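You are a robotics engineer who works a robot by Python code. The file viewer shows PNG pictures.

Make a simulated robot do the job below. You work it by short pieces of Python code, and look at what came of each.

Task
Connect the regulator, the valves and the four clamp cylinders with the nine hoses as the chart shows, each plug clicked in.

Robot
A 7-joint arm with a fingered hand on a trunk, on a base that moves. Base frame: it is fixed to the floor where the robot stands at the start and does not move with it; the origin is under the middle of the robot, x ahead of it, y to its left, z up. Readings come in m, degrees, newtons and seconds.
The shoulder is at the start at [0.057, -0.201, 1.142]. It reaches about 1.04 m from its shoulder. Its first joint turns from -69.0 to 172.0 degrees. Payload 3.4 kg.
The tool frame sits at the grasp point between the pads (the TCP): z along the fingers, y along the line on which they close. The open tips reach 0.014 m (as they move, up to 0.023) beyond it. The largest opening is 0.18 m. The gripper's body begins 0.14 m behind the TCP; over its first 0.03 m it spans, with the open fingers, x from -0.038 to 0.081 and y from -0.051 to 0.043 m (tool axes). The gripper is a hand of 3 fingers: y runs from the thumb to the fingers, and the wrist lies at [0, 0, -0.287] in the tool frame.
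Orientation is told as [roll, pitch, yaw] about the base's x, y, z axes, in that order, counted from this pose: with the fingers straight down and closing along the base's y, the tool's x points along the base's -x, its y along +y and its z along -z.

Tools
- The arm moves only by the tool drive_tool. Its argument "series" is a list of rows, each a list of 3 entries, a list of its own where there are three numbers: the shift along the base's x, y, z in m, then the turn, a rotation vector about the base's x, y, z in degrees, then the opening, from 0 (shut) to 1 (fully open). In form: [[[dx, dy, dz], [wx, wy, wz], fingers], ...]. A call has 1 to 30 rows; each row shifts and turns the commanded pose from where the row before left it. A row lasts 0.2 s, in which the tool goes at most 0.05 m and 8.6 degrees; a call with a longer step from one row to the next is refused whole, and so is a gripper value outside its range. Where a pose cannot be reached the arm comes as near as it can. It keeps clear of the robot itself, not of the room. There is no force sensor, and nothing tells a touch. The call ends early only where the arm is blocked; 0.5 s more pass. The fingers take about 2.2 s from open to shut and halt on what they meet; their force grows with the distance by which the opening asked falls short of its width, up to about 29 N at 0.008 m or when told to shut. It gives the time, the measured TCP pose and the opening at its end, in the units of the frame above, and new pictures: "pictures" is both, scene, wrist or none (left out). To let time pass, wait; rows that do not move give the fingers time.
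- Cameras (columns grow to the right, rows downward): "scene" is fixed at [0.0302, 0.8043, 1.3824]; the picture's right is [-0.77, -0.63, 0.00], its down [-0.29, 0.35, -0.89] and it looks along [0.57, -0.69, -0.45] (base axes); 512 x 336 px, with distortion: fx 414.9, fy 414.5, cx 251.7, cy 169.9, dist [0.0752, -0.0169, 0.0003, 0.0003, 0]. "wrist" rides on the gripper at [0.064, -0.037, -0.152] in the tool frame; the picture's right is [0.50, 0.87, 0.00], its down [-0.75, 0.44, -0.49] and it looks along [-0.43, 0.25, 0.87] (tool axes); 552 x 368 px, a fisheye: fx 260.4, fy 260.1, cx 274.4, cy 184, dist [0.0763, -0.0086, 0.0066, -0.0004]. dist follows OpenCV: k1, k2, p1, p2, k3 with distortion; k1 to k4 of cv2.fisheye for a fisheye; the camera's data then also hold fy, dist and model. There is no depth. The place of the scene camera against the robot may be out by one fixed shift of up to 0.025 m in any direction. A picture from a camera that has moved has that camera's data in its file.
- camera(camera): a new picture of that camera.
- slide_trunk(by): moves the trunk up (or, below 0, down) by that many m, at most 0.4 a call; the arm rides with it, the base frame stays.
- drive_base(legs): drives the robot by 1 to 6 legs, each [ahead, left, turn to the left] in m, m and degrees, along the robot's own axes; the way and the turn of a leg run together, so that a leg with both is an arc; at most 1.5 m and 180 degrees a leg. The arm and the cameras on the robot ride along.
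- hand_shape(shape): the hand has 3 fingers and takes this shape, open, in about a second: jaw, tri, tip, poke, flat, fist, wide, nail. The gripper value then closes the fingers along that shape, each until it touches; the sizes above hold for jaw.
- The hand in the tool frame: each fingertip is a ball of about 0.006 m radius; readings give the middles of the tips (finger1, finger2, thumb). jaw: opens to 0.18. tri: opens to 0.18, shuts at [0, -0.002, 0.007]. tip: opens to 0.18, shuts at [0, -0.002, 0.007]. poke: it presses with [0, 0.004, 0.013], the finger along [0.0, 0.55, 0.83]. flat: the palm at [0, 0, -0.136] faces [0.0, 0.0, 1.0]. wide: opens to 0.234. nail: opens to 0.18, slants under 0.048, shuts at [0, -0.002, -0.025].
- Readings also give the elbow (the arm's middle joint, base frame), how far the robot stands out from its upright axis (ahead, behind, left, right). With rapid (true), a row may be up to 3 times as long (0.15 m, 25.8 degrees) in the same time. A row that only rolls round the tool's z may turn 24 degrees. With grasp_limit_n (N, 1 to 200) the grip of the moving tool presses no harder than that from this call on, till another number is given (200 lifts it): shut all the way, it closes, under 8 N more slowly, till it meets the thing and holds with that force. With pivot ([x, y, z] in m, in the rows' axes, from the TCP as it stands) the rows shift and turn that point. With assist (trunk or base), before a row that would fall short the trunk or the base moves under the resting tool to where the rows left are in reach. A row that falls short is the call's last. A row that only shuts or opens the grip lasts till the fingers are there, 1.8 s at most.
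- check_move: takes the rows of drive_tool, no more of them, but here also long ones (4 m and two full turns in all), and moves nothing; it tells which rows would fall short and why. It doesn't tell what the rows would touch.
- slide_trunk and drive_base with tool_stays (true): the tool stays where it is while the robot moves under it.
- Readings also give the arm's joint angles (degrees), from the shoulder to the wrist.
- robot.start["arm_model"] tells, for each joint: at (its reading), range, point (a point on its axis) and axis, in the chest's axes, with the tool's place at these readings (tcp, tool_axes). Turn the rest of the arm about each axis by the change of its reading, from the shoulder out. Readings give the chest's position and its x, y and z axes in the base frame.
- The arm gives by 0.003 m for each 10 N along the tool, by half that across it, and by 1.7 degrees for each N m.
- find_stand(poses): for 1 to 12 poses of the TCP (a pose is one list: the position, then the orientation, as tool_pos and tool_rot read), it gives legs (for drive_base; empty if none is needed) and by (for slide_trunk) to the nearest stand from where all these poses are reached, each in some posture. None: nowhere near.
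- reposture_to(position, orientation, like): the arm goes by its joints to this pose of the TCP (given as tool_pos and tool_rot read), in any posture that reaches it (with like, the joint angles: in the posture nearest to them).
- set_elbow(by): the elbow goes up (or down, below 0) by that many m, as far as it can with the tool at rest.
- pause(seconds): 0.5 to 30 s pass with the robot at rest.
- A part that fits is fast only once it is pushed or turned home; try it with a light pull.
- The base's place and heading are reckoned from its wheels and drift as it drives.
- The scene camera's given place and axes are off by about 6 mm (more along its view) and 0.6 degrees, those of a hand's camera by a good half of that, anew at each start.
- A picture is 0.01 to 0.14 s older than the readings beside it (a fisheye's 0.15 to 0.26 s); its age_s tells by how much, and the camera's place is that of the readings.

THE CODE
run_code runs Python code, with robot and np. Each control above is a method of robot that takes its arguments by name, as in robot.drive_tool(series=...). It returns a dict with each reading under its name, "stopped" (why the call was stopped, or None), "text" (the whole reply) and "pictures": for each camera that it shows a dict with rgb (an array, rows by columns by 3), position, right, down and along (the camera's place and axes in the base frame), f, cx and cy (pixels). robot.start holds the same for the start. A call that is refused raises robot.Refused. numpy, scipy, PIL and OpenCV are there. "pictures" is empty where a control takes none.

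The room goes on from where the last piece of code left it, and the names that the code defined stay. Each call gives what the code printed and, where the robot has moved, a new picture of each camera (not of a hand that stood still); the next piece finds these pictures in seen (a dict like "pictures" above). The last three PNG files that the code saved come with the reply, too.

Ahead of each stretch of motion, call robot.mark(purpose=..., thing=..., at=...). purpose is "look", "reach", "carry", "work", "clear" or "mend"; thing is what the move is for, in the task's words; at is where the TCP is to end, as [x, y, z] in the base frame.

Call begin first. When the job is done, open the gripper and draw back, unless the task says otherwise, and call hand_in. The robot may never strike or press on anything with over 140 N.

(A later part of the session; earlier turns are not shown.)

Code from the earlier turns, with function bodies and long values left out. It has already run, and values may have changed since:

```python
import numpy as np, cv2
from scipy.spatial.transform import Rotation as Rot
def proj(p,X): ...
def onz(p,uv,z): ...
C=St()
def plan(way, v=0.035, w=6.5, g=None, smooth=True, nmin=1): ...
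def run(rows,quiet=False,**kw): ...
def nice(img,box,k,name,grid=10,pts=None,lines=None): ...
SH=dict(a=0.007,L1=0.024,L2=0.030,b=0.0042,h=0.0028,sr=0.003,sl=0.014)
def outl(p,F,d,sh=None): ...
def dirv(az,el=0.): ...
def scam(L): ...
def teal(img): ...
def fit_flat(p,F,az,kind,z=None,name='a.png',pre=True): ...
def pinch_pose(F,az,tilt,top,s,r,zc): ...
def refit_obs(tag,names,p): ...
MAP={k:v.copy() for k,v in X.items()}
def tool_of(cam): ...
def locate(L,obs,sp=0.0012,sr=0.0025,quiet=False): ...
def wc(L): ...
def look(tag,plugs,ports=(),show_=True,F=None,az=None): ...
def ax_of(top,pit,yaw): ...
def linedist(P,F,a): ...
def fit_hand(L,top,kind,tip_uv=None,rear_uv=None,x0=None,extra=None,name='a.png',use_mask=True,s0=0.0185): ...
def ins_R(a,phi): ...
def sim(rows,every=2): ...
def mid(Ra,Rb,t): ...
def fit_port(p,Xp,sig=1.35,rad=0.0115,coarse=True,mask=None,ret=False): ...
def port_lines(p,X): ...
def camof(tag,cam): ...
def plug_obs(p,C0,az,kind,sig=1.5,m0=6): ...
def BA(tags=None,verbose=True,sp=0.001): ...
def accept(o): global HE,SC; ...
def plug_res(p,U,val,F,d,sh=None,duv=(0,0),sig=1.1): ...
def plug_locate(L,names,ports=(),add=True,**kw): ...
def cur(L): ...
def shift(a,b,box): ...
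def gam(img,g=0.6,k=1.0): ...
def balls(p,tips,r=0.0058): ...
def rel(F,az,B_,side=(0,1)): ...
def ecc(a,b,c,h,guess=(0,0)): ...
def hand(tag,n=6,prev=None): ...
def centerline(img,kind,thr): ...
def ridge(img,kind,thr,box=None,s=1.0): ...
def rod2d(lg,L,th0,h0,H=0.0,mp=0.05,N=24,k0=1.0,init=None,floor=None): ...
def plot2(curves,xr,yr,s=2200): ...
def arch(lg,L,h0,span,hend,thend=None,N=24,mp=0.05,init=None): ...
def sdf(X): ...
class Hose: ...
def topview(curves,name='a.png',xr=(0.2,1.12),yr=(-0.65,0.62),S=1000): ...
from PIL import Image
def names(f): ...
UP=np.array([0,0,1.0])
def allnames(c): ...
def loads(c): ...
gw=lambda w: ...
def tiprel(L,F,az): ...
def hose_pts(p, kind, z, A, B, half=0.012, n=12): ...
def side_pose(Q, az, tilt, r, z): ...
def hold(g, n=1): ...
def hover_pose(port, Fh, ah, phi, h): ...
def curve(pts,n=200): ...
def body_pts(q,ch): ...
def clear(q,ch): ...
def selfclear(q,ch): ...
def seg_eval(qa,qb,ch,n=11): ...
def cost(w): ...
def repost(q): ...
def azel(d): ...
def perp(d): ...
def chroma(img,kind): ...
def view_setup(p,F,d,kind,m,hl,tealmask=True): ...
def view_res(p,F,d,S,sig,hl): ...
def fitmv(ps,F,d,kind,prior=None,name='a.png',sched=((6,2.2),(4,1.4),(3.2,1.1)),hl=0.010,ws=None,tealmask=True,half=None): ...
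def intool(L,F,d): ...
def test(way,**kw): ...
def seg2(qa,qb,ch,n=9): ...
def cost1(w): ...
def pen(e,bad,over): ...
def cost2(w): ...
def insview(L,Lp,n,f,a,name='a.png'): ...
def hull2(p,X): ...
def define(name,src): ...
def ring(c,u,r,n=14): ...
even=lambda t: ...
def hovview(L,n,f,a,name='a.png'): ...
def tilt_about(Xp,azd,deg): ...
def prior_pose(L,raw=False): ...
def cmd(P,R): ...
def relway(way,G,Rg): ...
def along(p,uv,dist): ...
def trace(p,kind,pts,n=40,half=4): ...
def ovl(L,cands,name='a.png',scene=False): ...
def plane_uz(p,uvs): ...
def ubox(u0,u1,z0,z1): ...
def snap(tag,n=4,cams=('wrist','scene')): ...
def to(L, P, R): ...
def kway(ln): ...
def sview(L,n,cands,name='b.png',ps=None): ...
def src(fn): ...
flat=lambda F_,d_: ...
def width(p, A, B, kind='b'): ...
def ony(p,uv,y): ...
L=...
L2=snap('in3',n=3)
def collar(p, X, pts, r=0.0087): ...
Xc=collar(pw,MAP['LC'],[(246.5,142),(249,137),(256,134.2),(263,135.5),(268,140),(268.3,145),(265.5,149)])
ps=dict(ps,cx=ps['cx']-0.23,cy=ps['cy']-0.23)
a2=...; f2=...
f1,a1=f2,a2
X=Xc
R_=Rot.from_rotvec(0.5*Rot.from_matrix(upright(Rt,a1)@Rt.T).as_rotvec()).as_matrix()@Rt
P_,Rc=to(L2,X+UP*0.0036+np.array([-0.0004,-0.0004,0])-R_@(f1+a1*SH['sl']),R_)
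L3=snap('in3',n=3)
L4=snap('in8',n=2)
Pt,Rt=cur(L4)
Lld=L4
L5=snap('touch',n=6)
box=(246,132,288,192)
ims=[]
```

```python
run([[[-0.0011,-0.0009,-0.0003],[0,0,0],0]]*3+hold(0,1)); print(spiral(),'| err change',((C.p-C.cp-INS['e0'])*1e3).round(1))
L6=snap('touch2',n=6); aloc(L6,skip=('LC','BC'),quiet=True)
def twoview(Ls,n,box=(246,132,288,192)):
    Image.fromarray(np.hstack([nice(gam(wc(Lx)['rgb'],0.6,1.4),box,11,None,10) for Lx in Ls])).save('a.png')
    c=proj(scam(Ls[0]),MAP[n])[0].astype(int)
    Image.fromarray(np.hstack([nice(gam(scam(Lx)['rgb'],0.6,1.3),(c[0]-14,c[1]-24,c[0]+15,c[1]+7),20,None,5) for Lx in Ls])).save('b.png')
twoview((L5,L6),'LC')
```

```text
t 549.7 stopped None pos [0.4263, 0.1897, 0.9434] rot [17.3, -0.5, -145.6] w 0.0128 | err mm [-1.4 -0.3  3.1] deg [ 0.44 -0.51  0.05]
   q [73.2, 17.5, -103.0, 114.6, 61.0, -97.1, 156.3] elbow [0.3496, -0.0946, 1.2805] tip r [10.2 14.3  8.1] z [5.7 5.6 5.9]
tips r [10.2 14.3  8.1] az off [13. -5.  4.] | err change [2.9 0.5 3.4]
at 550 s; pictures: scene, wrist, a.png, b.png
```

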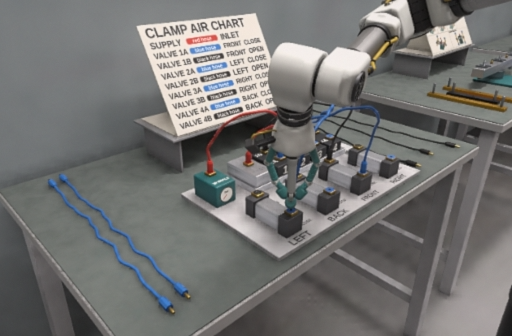

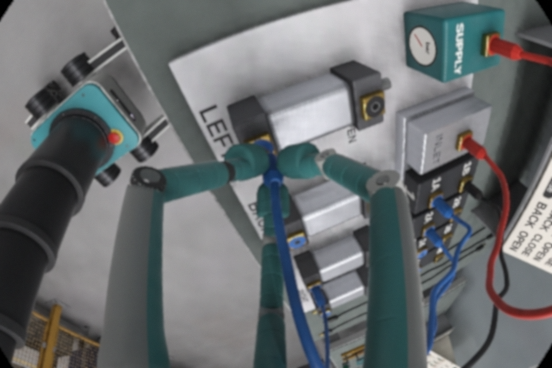

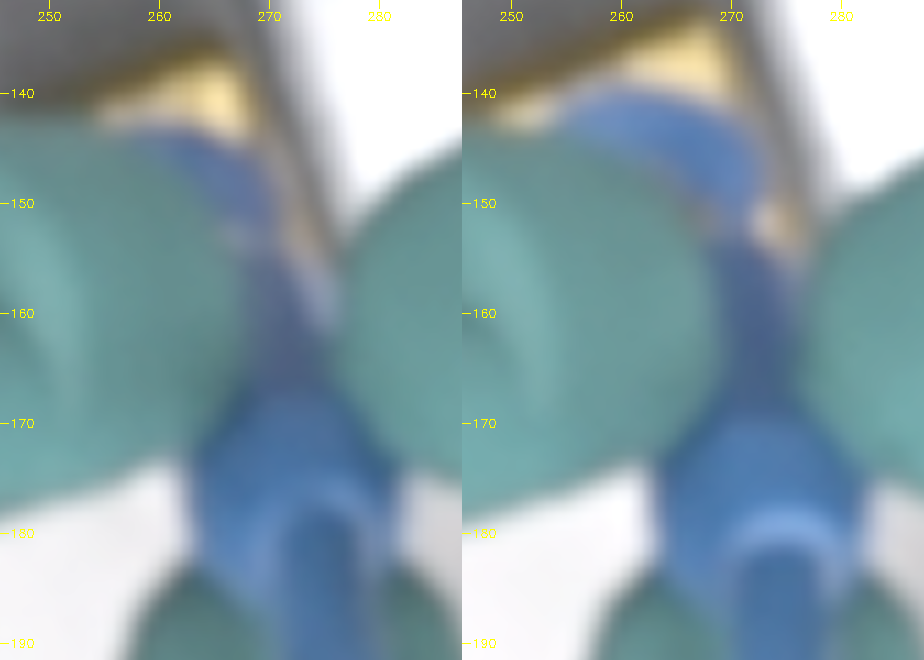

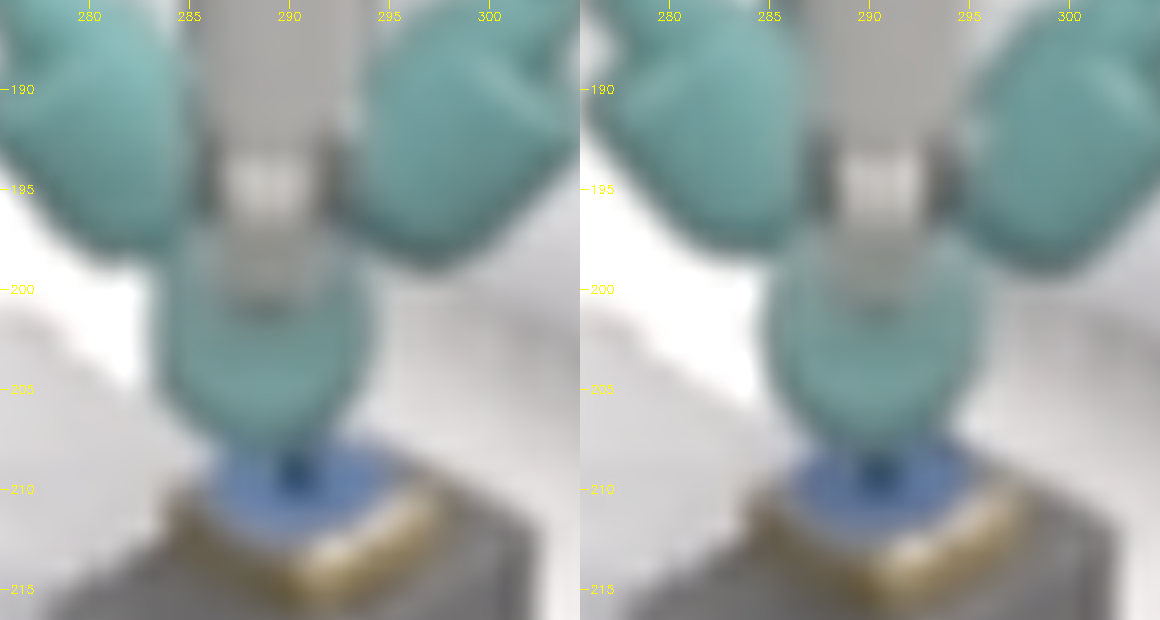

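```python
def relport(Lx,uvport,n,extra=()):
    obs={k:v for k,v in Lx.get('obs',{}).items() if k in extra}; obs[n]=np.array(uvport,float); Lx.pop('P',None); Lx.pop('Rt',None); locate(Lx,obs,sp=0.0012,quiet=True)
    p=wc(Lx); return p,onz(p,uvport,MAP[n][2])[0]
for Lx,up_,ur in ((L5,(259.3,153.2),(275,181.3)),(L6,(261.7,149.4),(274.7,184.2)),(Lld,(258,155.3),(277,181))):
    p,Xp=relport(Lx,up_,'LC',('LO',)); Rr=onz(p,ur,Xp[2]+0.0425)[0]; print('TCP',Lx['P'].round(4),'rear rel port',((Rr-Xp)*1e3).round(1),'vertical rear px',proj(p,Xp+UP*0.0425).round(1))
ims=[]
for Lx,up_ in ((L5,(259.3,153.2)),(L6,(261.7,149.4))):
    p=wc(Lx); Xp=onz(p,up_,MAP['LC'][2])[0]; F_=Xp+UP*0.0135
    ex=[(lambda U:(np.vstack([U,U[:1]]),(255,255,0)))(proj(p,ring(c_,UP,r,24))) for c_,r in ((F_+UP*SH['L1'],SH['a']),(F_+UP*SH['L2'],SH['b']),(Xp,0.0088))]
    ims.append(nice(gam(p['rgb'],0.6,1.4),(246,132,288,192),14,None,10,lines=outl(p,F_,-UP)+ex))
Image.fromarray(np.hstack(ims)).save('a.png')
```

```text
TCP [0.4318 0.1973 0.9443] rear rel port [ 2.9  2.9 42.5] vertical rear px [[272.8 186.3]]
TCP [0.4288 0.1957 0.9448] rear rel port [-1.5 -1.4 42.5] vertical rear px [[275.9 181.8]]
TCP [0.4332 0.1978 0.9428] rear rel port [ 5.6  3.8 42.5] vertical rear px [[271.7 188.9]]
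at 550 s; pictures: a.png
```

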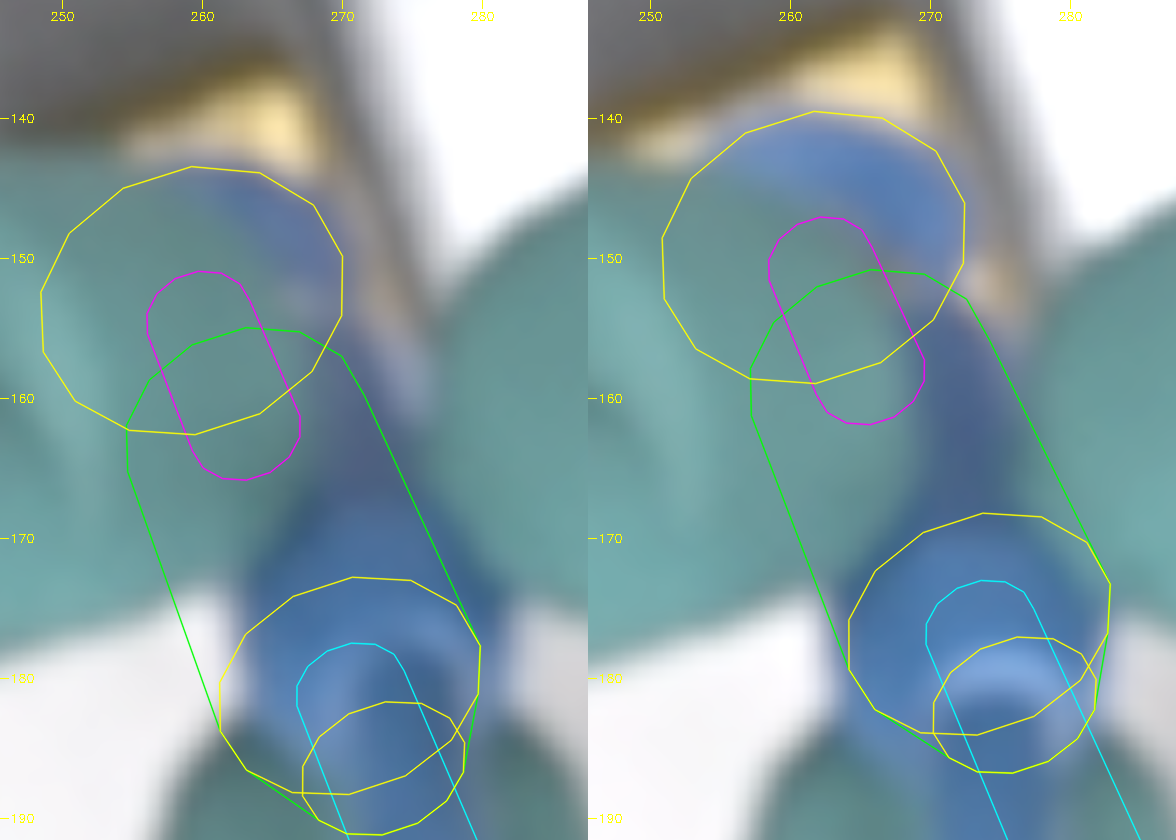

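```python
run([[[0,0,0.0035],[0,0,0],0],[[0,0.0017,0.0018],[0,0,0],0]]+hold(0,1)); print(spiral(),'| err',((C.p-C.cp)*1e3).round(1))
L7=snap('clear',n=6); aloc(L7,skip=('LC','BC'),quiet=True); twoview((L6,L7),'LC')
```

```text
t 550.9 stopped None pos [0.4266, 0.1911, 0.9445] rot [17.2, -0.8, -145.6] w 0.014 | err mm [-1.1 -0.6 -1.2] deg [ 0.36 -0.2   0.04]
   q [73.3, 17.3, -102.8, 114.8, 61.5, -97.5, 156.4] elbow [0.3486, -0.0979, 1.2799] tip r [10.2 14.3  8.3] z [5.7 5.6 5.1]
tips r [10.2 14.3  8.3] az off [13. -5.  7.] | err [-1.1 -0.6 -1.2]
at 551 s; pictures: scene, wrist, a.png, b.png
```

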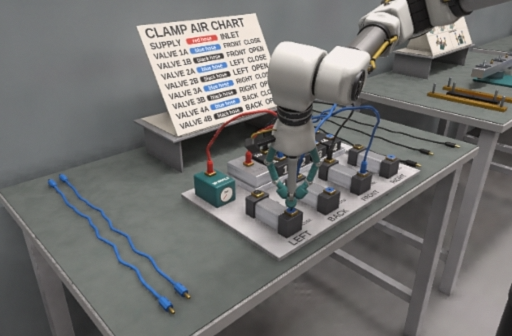

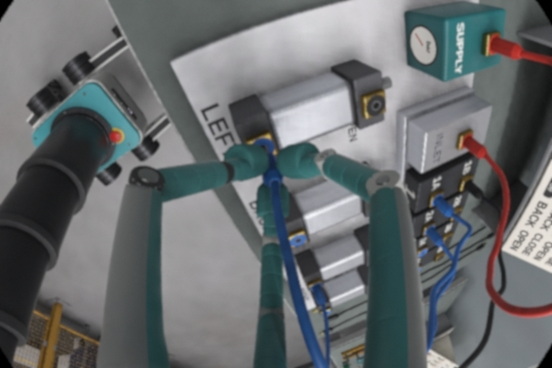

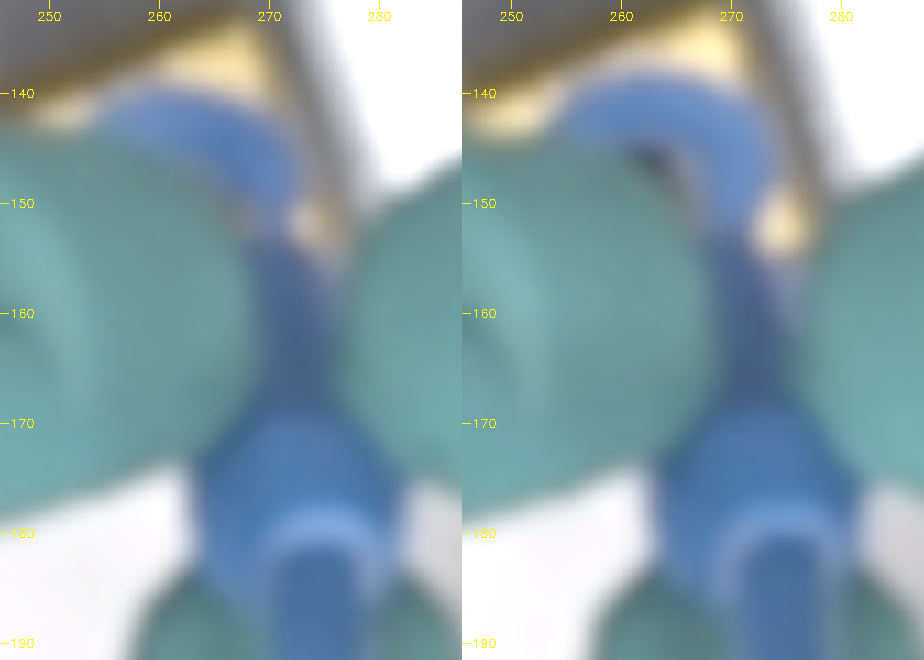

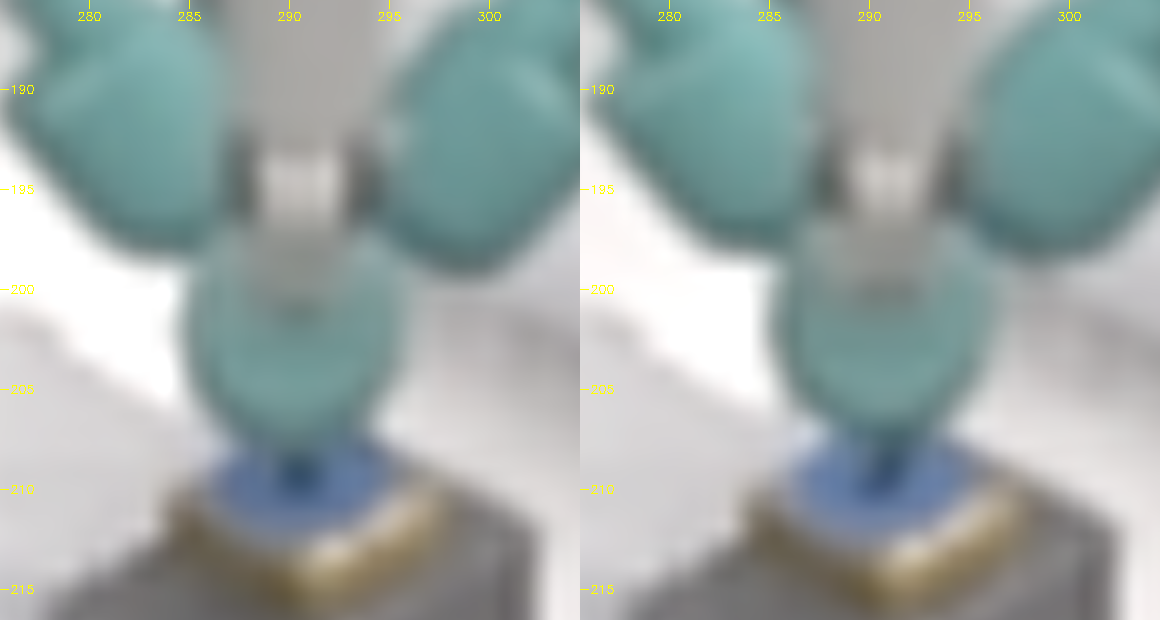

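```python
robot.mark(purpose='work',thing='blue hose plug into LEFT CLOSE',at=(C.p-UP*0.016).round(3).tolist())
e0=C.p-C.cp; z0=C.p[2]
run([[[0.0004,0.0016,0],[0,0,0],0],[[0,0,-0.001],[0,0,0],0]]+[[[0,0,-0.0017],[0,0,0],0]]*3+hold(0,1)); print(spiral(),'| err change',((C.p-C.cp-e0)*1e3).round(1),'sank %.1f'%((z0-C.p[2])*1e3))
L8=snap('in8',n=6); aloc(L8,skip=('LC','BC'),quiet=True); twoview((L7,L8),'LC')
```

```text
t 552.7 stopped None pos [0.427, 0.1922, 0.9382] rot [17.2, -0.8, -145.6] w 0.014 | err mm [-1.1 -1.1 -1.4] deg [ 0.36 -0.2   0.04]
   q [72.8, 17.1, -103.1, 114.0, 60.9, -97.0, 156.1] elbow [0.3474, -0.0964, 1.2763] tip r [10.2 14.3  8.3] z [5.7 5.6 5.1]
tips r [10.2 14.3  8.3] az off [13. -5.  7.] | err change [ 0.  -0.5 -0.2] sank 6.3
at 553 s; pictures: scene, wrist, a.png, b.png
```

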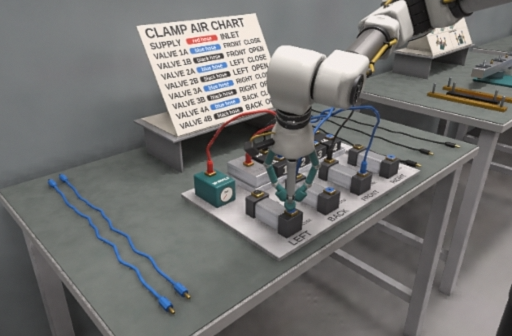

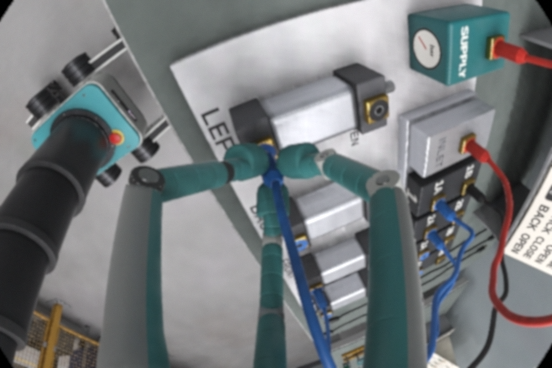

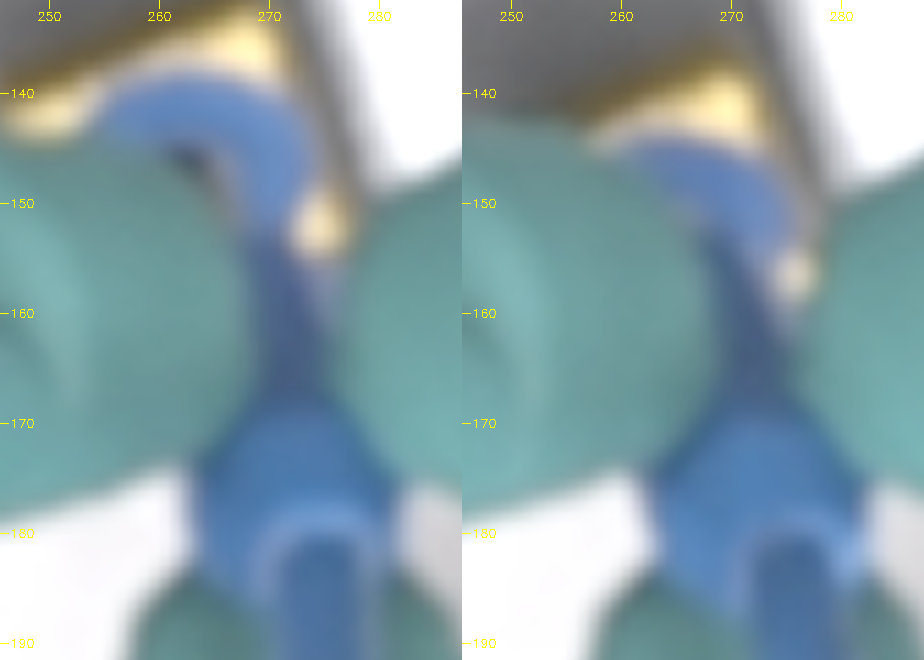

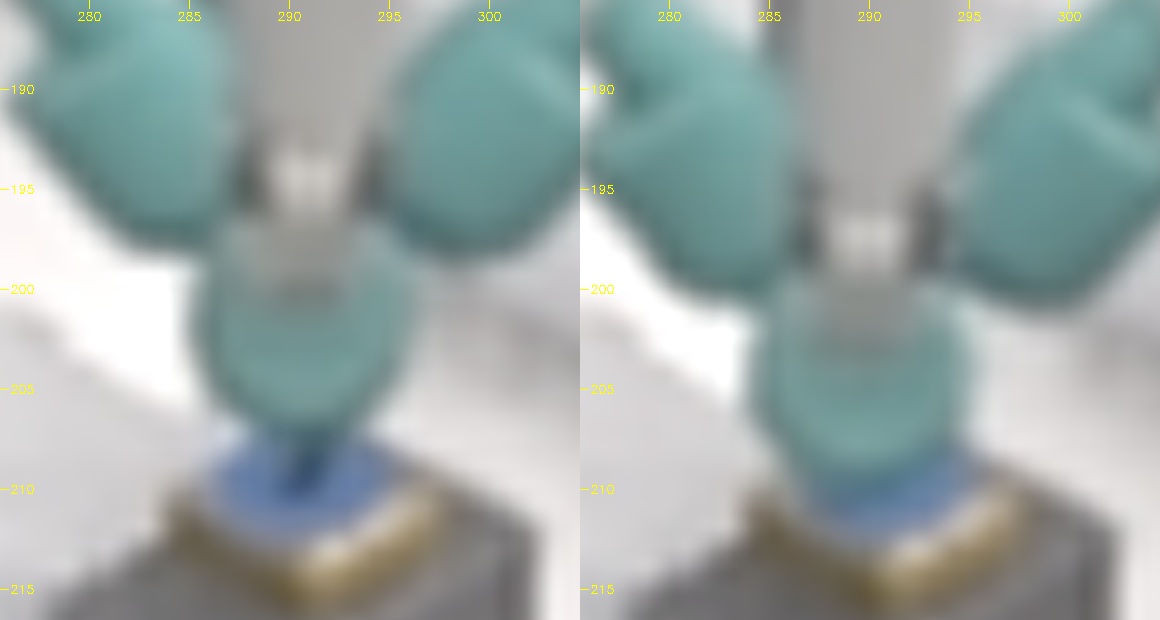

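```python
define('press3','''
def press3(extra=0.0088,pull=0.004,lim=15,bias=0.0018):
    n,f,a,X,L=[INS[k] for k in ('n','f','a','X','L')]
    sh=np.array([-0.025,-0.015,0]); u=(C.cp-sh)*[1,1,0]; u/=np.linalg.norm(u); P0=C.cp.copy()
    z=ins_cmd(L,f,a,X,-0.014-extra)[0][2]; assert 0<P0[2]-z<0.024
    Pm=np.r_[P0[:2],min(P0[2]-0.002,z+extra+0.004)]; P=np.r_[P0[:2],z]-u*bias
    run(plan([(Pm,C.cR,0),(P,C.cR,0)],v=0.005)+hold(0,1),grasp_limit_n=lim)
    e=C.p-C.cp-INS['e0']; z0=C.p[2]; L3=snap('inP',n=2); INS['LP']=L3; aloc(L3,skip=(n,),quiet=True); print(spiral(),'| pressed by',(e*1e3).round(1),'z',cur(L3)[0][2].round(4))
    up=max(e[2],0)+0.001+pull
    run(plan([(C.cp+UP*up+u*bias,C.cR,0)],v=0.006)+hold(0,1)); e2=C.p-C.cp-INS['e0']; INS['back']=min(e2[2],0)
    L4=snap('inL',n=2); INS['LL']=L4; aloc(L4,skip=(n,),quiet=True); Pt,Rt=cur(L4)
    print(spiral(),'| pulled by',(e2*1e3).round(1),'hand rose %.1f of %.1f'%((C.p[2]-z0)*1e3,up*1e3),'z',Pt[2].round(4),'tip rel port',((Pt+Rt@(f+a*SH['sl'])-X)*1e3).round(1))
    insview(L4,L3,n,f,a); seatview([L3,L4],n,X,name='b.png')
''')
INS['e0']=C.p-C.cp; INS['L']=L8; INS['X']=MAP['LC']; Pt,Rt=cur(L8); print('tip rel port',((Pt+Rt@(f1+a1*SH['sl'])-MAP['LC'])*1e3).round(1))
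press3()
```

```text
tip rel port [-1.3  2.4 -4.3]
t 554.3 stopped None pos [0.4266, 0.1919, 0.9274] rot [17.3, -0.8, -145.6] w 0.0142 | err mm [ 0.1 -0.7  6.3] deg [ 0.27 -0.26  0.05]
   q [72.6, 16.8, -104.4, 113.2, 60.2, -95.7, 156.3] elbow [0.3485, -0.0909, 1.2723] tip r [10.5 14.   6.4] z [6.3 6.1 5. ]
tips r [10.5 14.   6.4] az off [17. -9. -8.] | pressed by [1.2 0.5 7.6] z 0.9268
t 555.4 stopped None pos [0.4265, 0.1911, 0.9302] rot [17.0, -1.2, -145.7] w 0.0141 | err mm [-1.6 -2.2 -3.6] deg [ 0.3   0.24 -0.06]
   q [72.8, 17.0, -103.9, 113.5, 61.0, -96.1, 156.1] elbow [0.3495, -0.0968, 1.2723] tip r [ 9.2 13.4  8.2] z [5.7 6.7 4.7]
tips r [ 9.2 13.4  8.2] az off [13. -7. -1.] | pulled by [-0.5 -1.1 -2.2] hand rose 2.8 of 12.6 z 0.9306 tip rel port [ -1.9   1.6 -13.7]
at 555 s; pictures: scene, wrist, a.png, b.png
```

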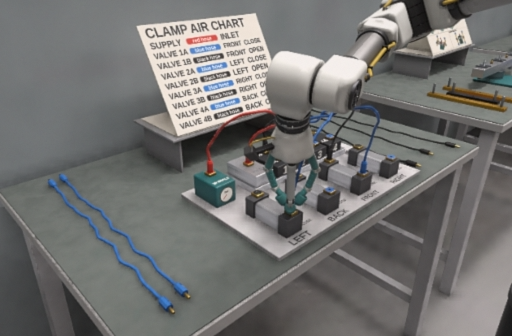

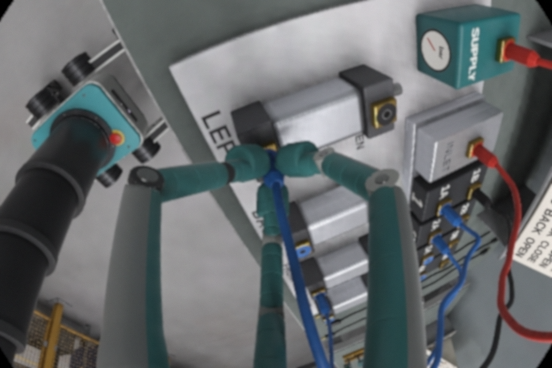

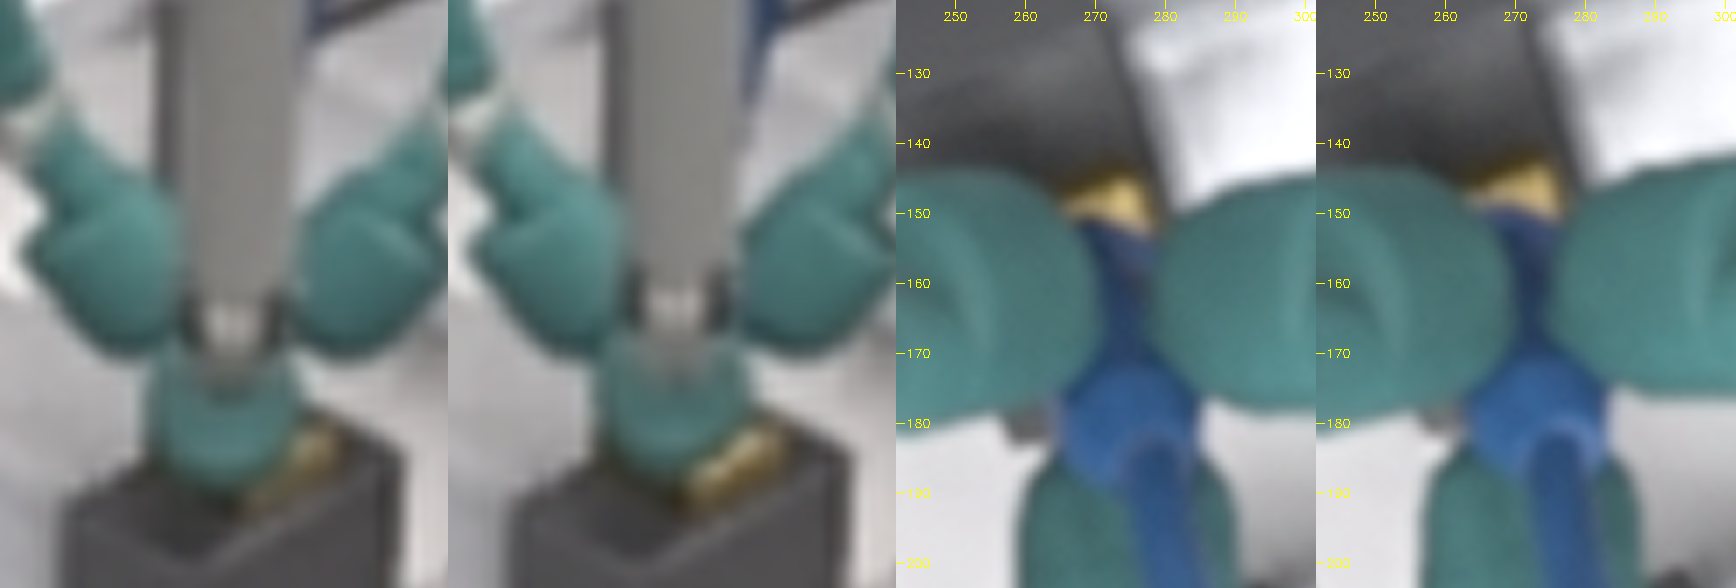

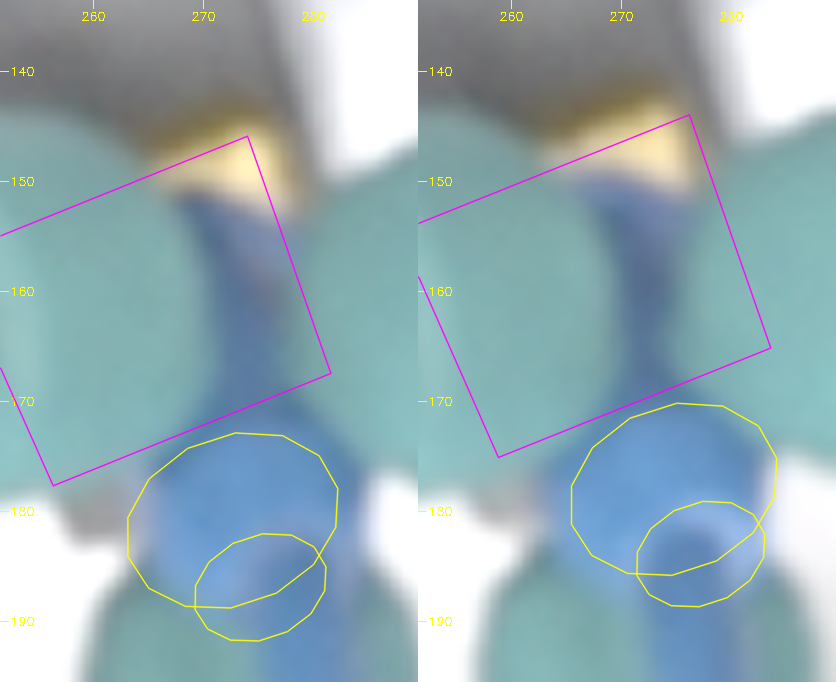

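```python
pullmore(2.2); seatview([INS['LP'],INS['LL']],'LC',MAP['LC'],name='b.png')
```

```text
t 556.0 stopped None pos [0.4269, 0.191, 0.9315] rot [16.9, -1.1, -145.6] w 0.0133 | err mm [-1.2 -2.3 -4.5] deg [0.43 0.21 0.04]
   q [72.9, 17.1, -103.7, 113.8, 61.1, -96.2, 156.2] elbow [0.3495, -0.0968, 1.2723] tip r [ 9.2 13.4  8.2] z [5.7 6.7 4.7]
tips r [ 9.2 13.4  8.2] az off [13. -7. -1.] | pulled by [-0.1 -1.2 -3.1] hand rose 1.3 of 2.2
located [0.4286 0.1967 0.932 ] vs prior [-0.2 -0.4 -1. ] {'LO': 0.1, 'BC': 0.2}
at 556 s; pictures: scene, wrist, a.png, b.png
```

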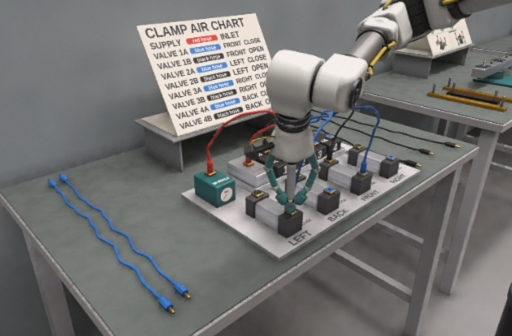

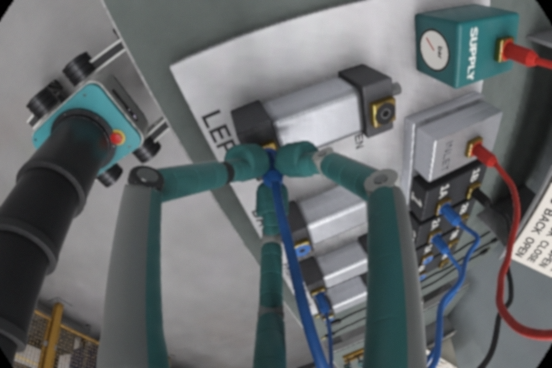

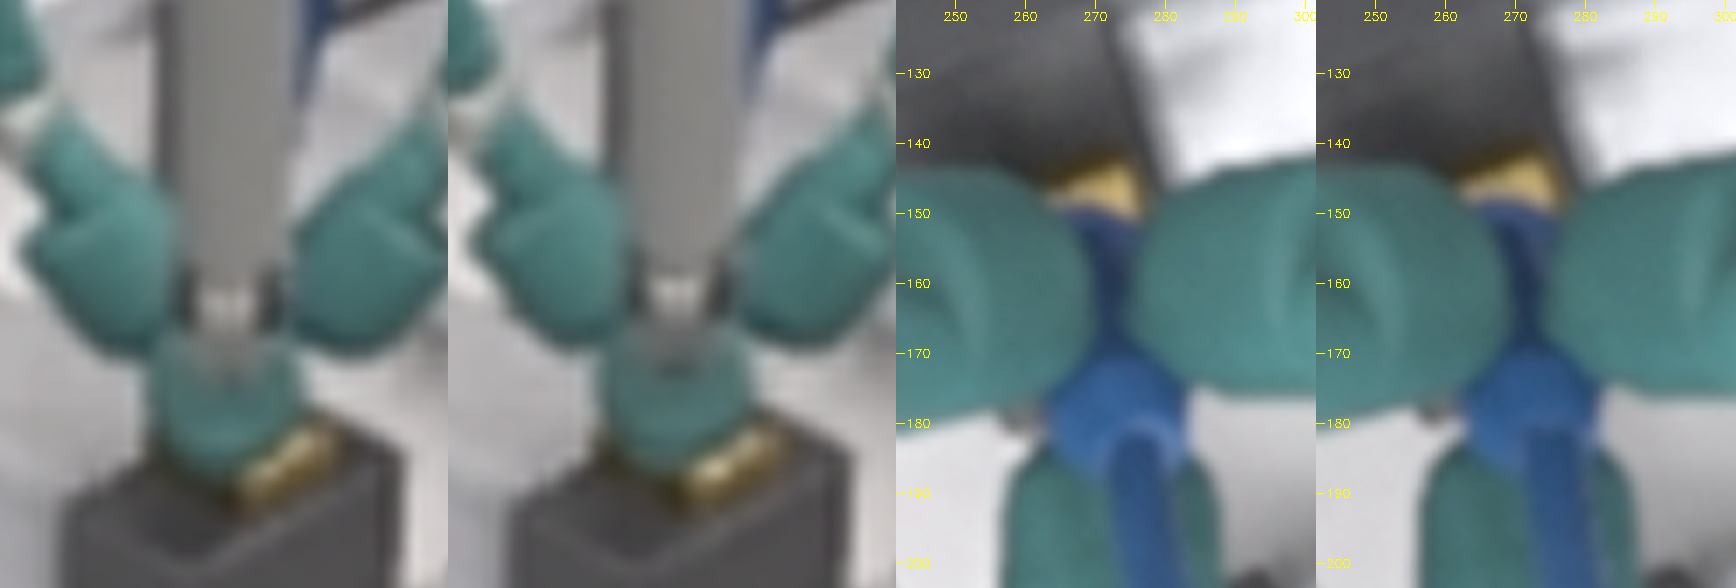

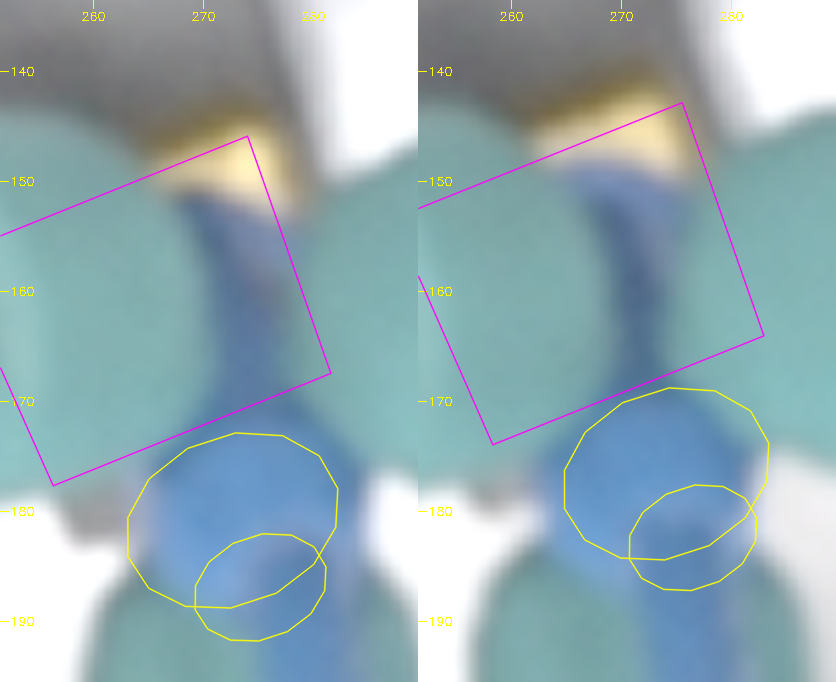

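```python
Lprev=INS['LL']; pullmore(2.0); twoview((INS['LP'],Lprev,INS['LL']),'LC',box=(252,134,290,194))
```

```text
t 556.8 stopped None pos [0.4275, 0.1907, 0.936] rot [16.9, -0.9, -145.6] w 0.0132 | err mm [-0.6 -2.6 -2. ] deg [0.55 0.05 0.04]
   q [73.2, 17.3, -103.3, 114.3, 61.4, -96.5, 156.3] elbow [0.3491, -0.0958, 1.2781] tip r [ 9.2 13.4  8.2] z [5.7 6.7 4.7]
tips r [ 9.2 13.4  8.2] az off [13. -7. -1.] | pulled by [ 0.5 -1.5 -0.7] hand rose 4.5 of 2.0
at 557 s; pictures: scene, wrist, a.png, b.png
```

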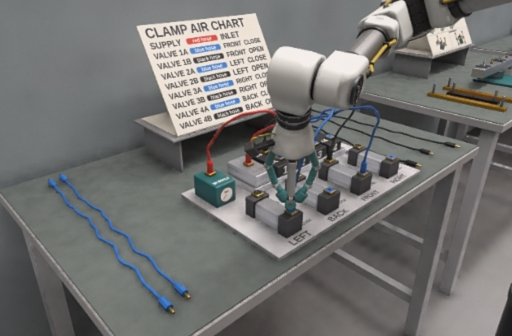

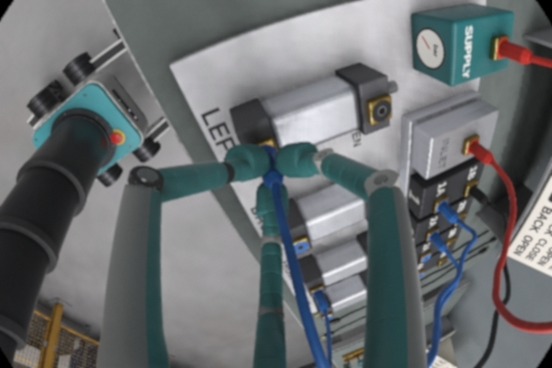

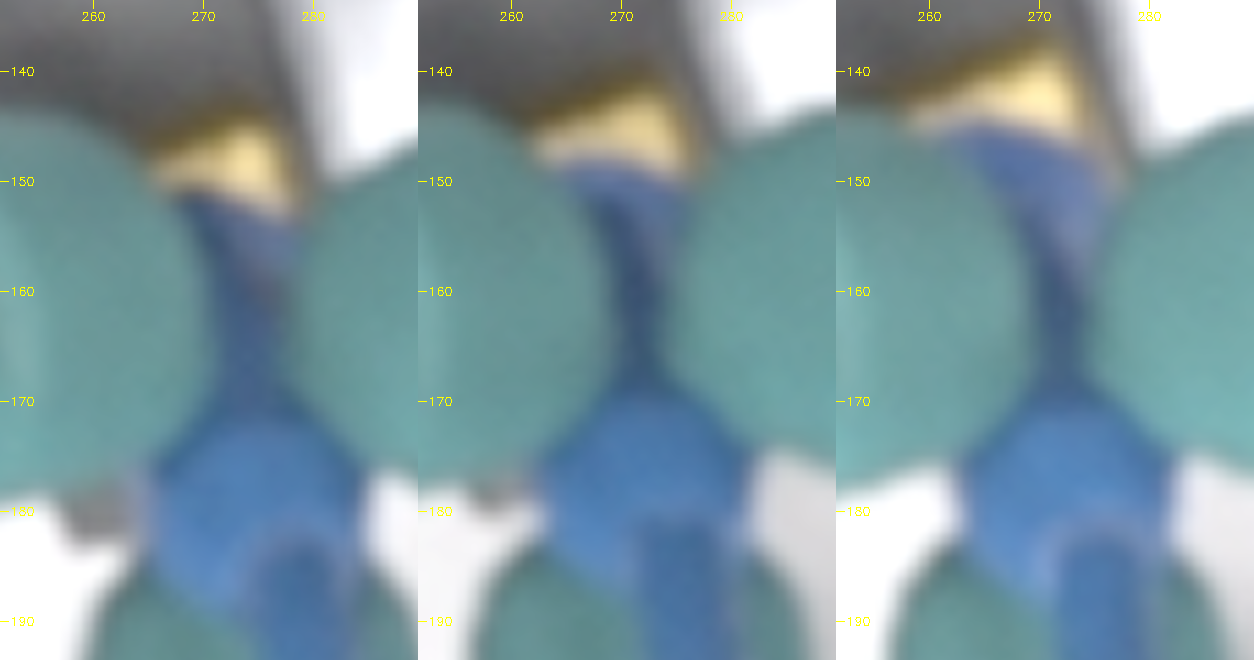

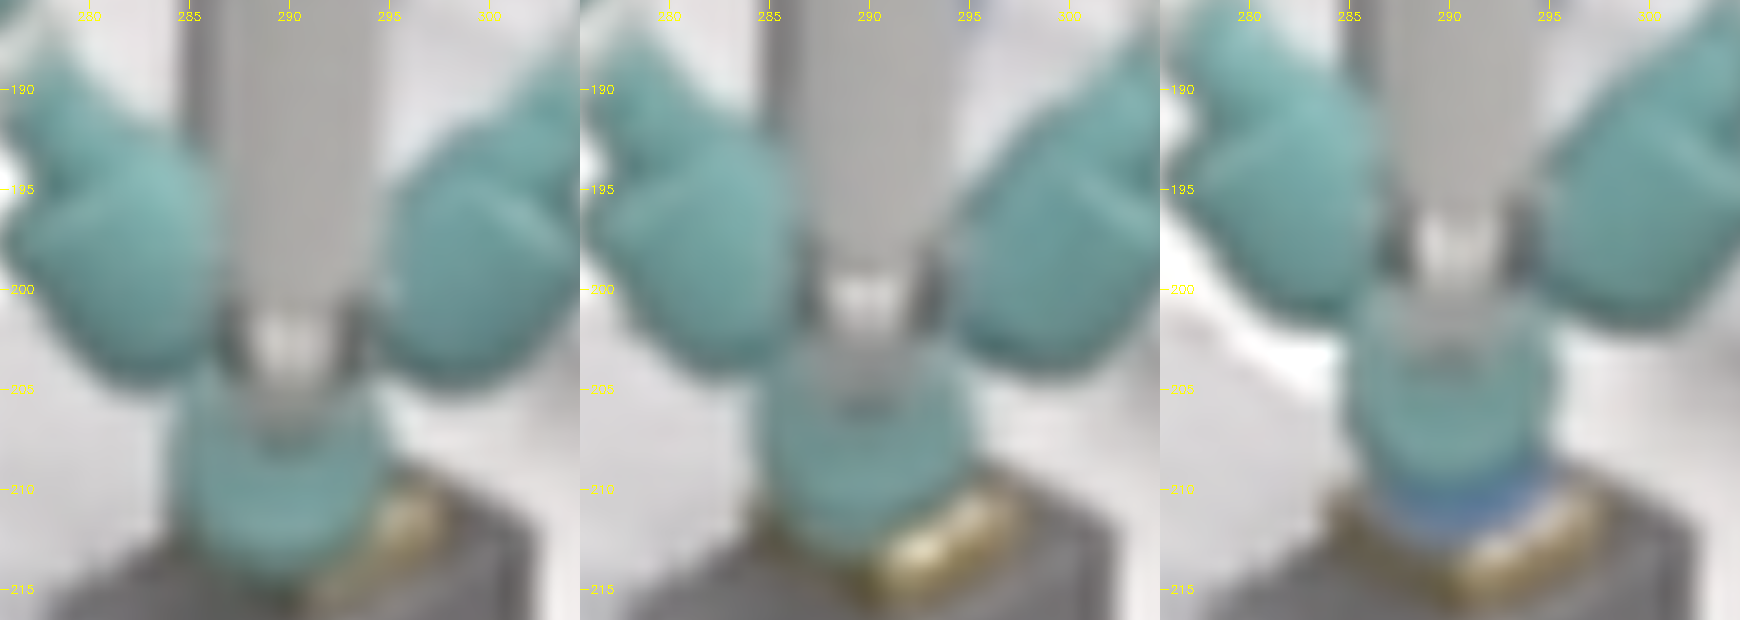

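```python
Lx=INS['LL']; aloc(Lx,skip=('LC',)); print(Lx['obs'].keys())
p=wc(Lx); Xc=collar(p,MAP['LC'],[(259.5,145.3),(264,144.3),(269,145.2),(273,147),(275.8,150.5),(276.2,153)]); print((Xc-MAP['LC'])*1e3,proj(p,Xc))
f2,a2=edgefit(Lx,edges=[(270.5,152.5),(273,158),(282.3,177),(262.8,177),(264,183),(269,188.3)],end=(275.7,185.3),x0=(15,17,0))
Pt,Rt=cur(Lx); F_=Pt+Rt@f2; d_=Rt@a2; print('front',((F_-Xc)*1e3).round(1),'tip',((F_+d_*SH['sl']-Xc)*1e3).round(1),'rear',((F_-d_*SH['L2']-Xc)*1e3).round(1),azel(d_))
for h in (0.035,0.037): print(h,((onz(p,(275.7,185.3),Xc[2]+h)[0]-Xc)*1e3).round(1))
F_=Xc+UP*0.0068; ex=[(lambda U:(np.vstack([U,U[:1]]),(255,255,0)))(proj(p,ring(c_,UP,r,24))) for c_,r in ((F_+UP*SH['L1'],SH['a']),(F_+UP*SH['L2'],SH['b']),(Xc,0.0089))]
im=gam(p['rgb'],0.6,1.4); box=(250,134,290,194)
Image.fromarray(np.hstack([nice(im,box,14,None,10),nice(im,box,14,None,10,lines=outl(p,F_,-UP)+ex)])).save('a.png')
```

```text
located [0.4288 0.1965 0.937 ] vs prior [ 0.7 -0.8  0.1] {'LO': 0.1, 'BC': 0.2}
dict_keys(['LO', 'BC'])
collar r 9.2 res [ 0.3  0.1 -0.4 -0.1  0.2  0.2  0.4]
[-0.24044955  0.64093867  0.        ] [[264.20805309 154.94371205]]
s 16.9 pitch 21.4 yaw 4.1 off [-0.2 -0.3] f [-1.4 -4.4 21.4] res [-0.3 -0.4  0.5  0.3  0.6  0.6 -1.   0.1 -1.4  0.3  1.   0.2  0.3]
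front [-0.8  1.3  6.7] tip [-0.8  2.6 -7.3] rear [-0.9 -1.5 35.7] (np.float64(89.54103754737918), np.float64(-84.52418546412807))
0.035 [-1. -2. 35.]
0.037 [-0.7 -0.2 37. ]
at 557 s; pictures: a.png
```

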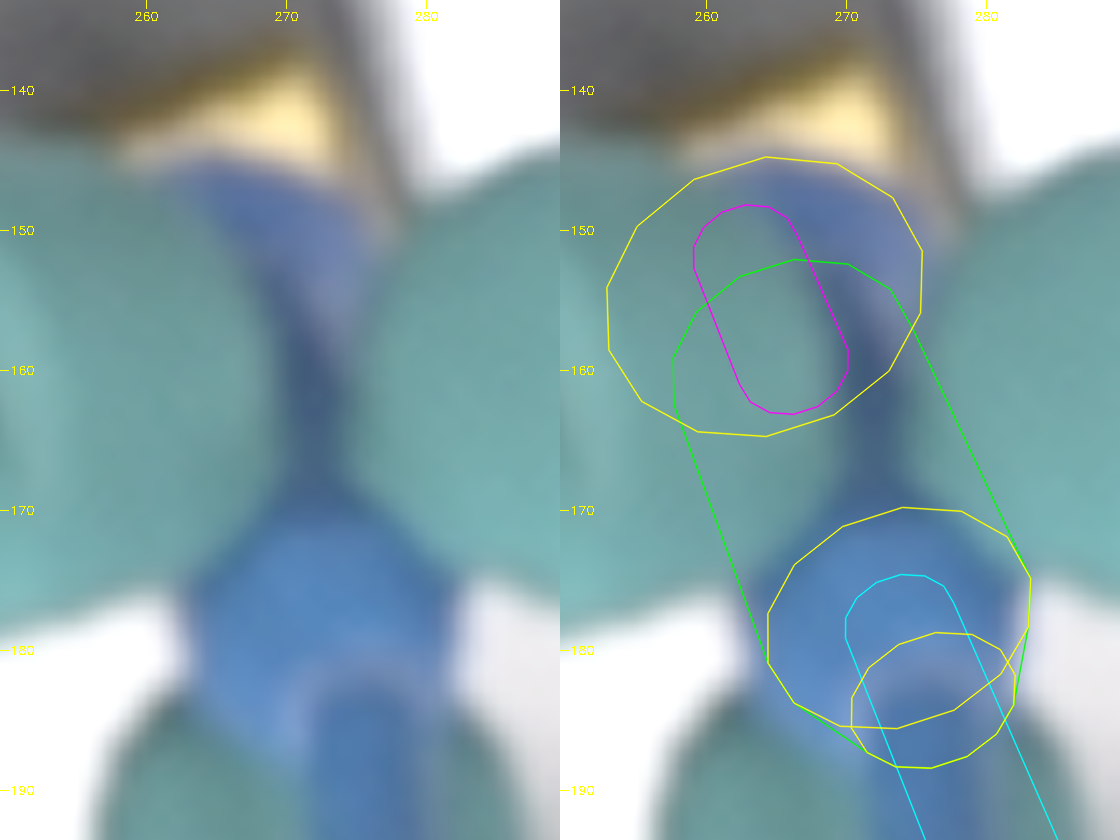

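```python
robot.mark(purpose='work',thing='blue hose plug into LEFT CLOSE',at=[0.4283,0.1916,0.926])
run([[[0.0007,0.0008,0],[0,0,0],0]]+hold(0,1),grasp_limit_n=17); INS['e0']=C.p-C.cp; zc=C.cp[2]; print('free at',C.p,C.cp)
rows=[[[0,0,-0.004],[0,0,0],0]]*2+[[[-0.0002,-0.0001,-0.0039],[0,0,0],0]]*3
pts=[np.zeros(3)]+[dirv(t)*0.0014 for t in (0,90,180,270,360)]+[np.zeros(3)]
run(rows+hold(0,1)); e=C.p-C.cp-INS['e0']; print('pressed by',(e*1e3).round(1),C.p); La=snap('inA',n=3)
run([[(q-p_).tolist(),[0,0,0],0] for p_,q in zip(pts[:-1],pts[1:])]+hold(0,1)); e=C.p-C.cp-INS['e0']; print('wiggled',(e*1e3).round(1),C.p,spiral()); Lb=snap('inB',n=3); z0=C.p[2]
run(plan([(C.cp+UP*(e[2]+0.0055)+[0.0006,0.0003,0],C.cR,0)],v=0.006)+hold(0,1)); e2=C.p-C.cp-INS['e0']; print('pulled',(e2*1e3).round(1),'rose %.1f'%((C.p[2]-z0)*1e3),spiral()); Lc=snap('inL',n=3); INS['LL']=Lc; INS['back']=min(e2[2],0)
twoview((La,Lb,Lc),'LC',box=(252,134,290,194))
```

```text
t 557.3 stopped None pos [0.4271, 0.1929, 0.9368] rot [16.9, -1.0, -145.7] w 0.0134 | err mm [-1.7 -1.2 -1.3] deg [ 0.49  0.13 -0.06]
   q [73.2, 17.2, -103.3, 113.9, 61.5, -96.6, 156.1] elbow [0.3505, -0.0956, 1.2758] tip r [ 9.2 13.4  7.1] z [5.7 6.7 4.9]
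free at [0.4271 0.1929 0.9368] [0.42882818 0.1941415  0.93805551]
t 558.7 stopped None pos [0.4269, 0.1935, 0.9259] rot [17.4, -0.9, -145.6] w 0.0144 | err mm [-1.3 -0.3  7.5] deg [ 0.14 -0.23  0.05]
   q [72.1, 16.6, -103.9, 112.5, 60.0, -96.0, 155.8] elbow [0.3494, -0.0904, 1.2693] tip r [ 9.8 15.1  5.1] z [6.8 5.5 4.1]
pressed by [0.4 0.9 8.8] [0.4269 0.1935 0.9259]
t 560.2 stopped None pos [0.4254, 0.194, 0.9261] rot [17.4, -1.0, -145.7] w 0.0149 | err mm [-2.8  0.2  7.7] deg [ 0.08 -0.15 -0.05]
   q [72.0, 16.5, -103.8, 112.3, 60.0, -96.1, 155.7] elbow [0.3468, -0.0896, 1.2693] tip r [ 8.9 14.9  5.1] z [6.8 7.4 4.1]
wiggled [-1.1  1.4  9. ] [0.4254 0.194  0.9261] tips r [ 8.9 14.9  5.1] az off [18. -4.  0.]
t 561.5 stopped None pos [0.4281, 0.1925, 0.929] rot [16.9, -1.1, -145.7] w 0.0139 | err mm [-0.7 -1.6 -3.9] deg [ 0.44  0.21 -0.06]
   q [72.4, 16.8, -103.9, 112.9, 60.6, -95.8, 155.8] elbow [0.3491, -0.0928, 1.2724] tip r [ 9.1 14.1  6.4] z [5.9 6.7 3.8]
pulled [ 1.  -0.4 -2.6] rose 2.9 tips r [ 9.1 14.1  6.4] az off [ 8. -3.  2.]
at 562 s; pictures: scene, wrist, a.png, b.png
```

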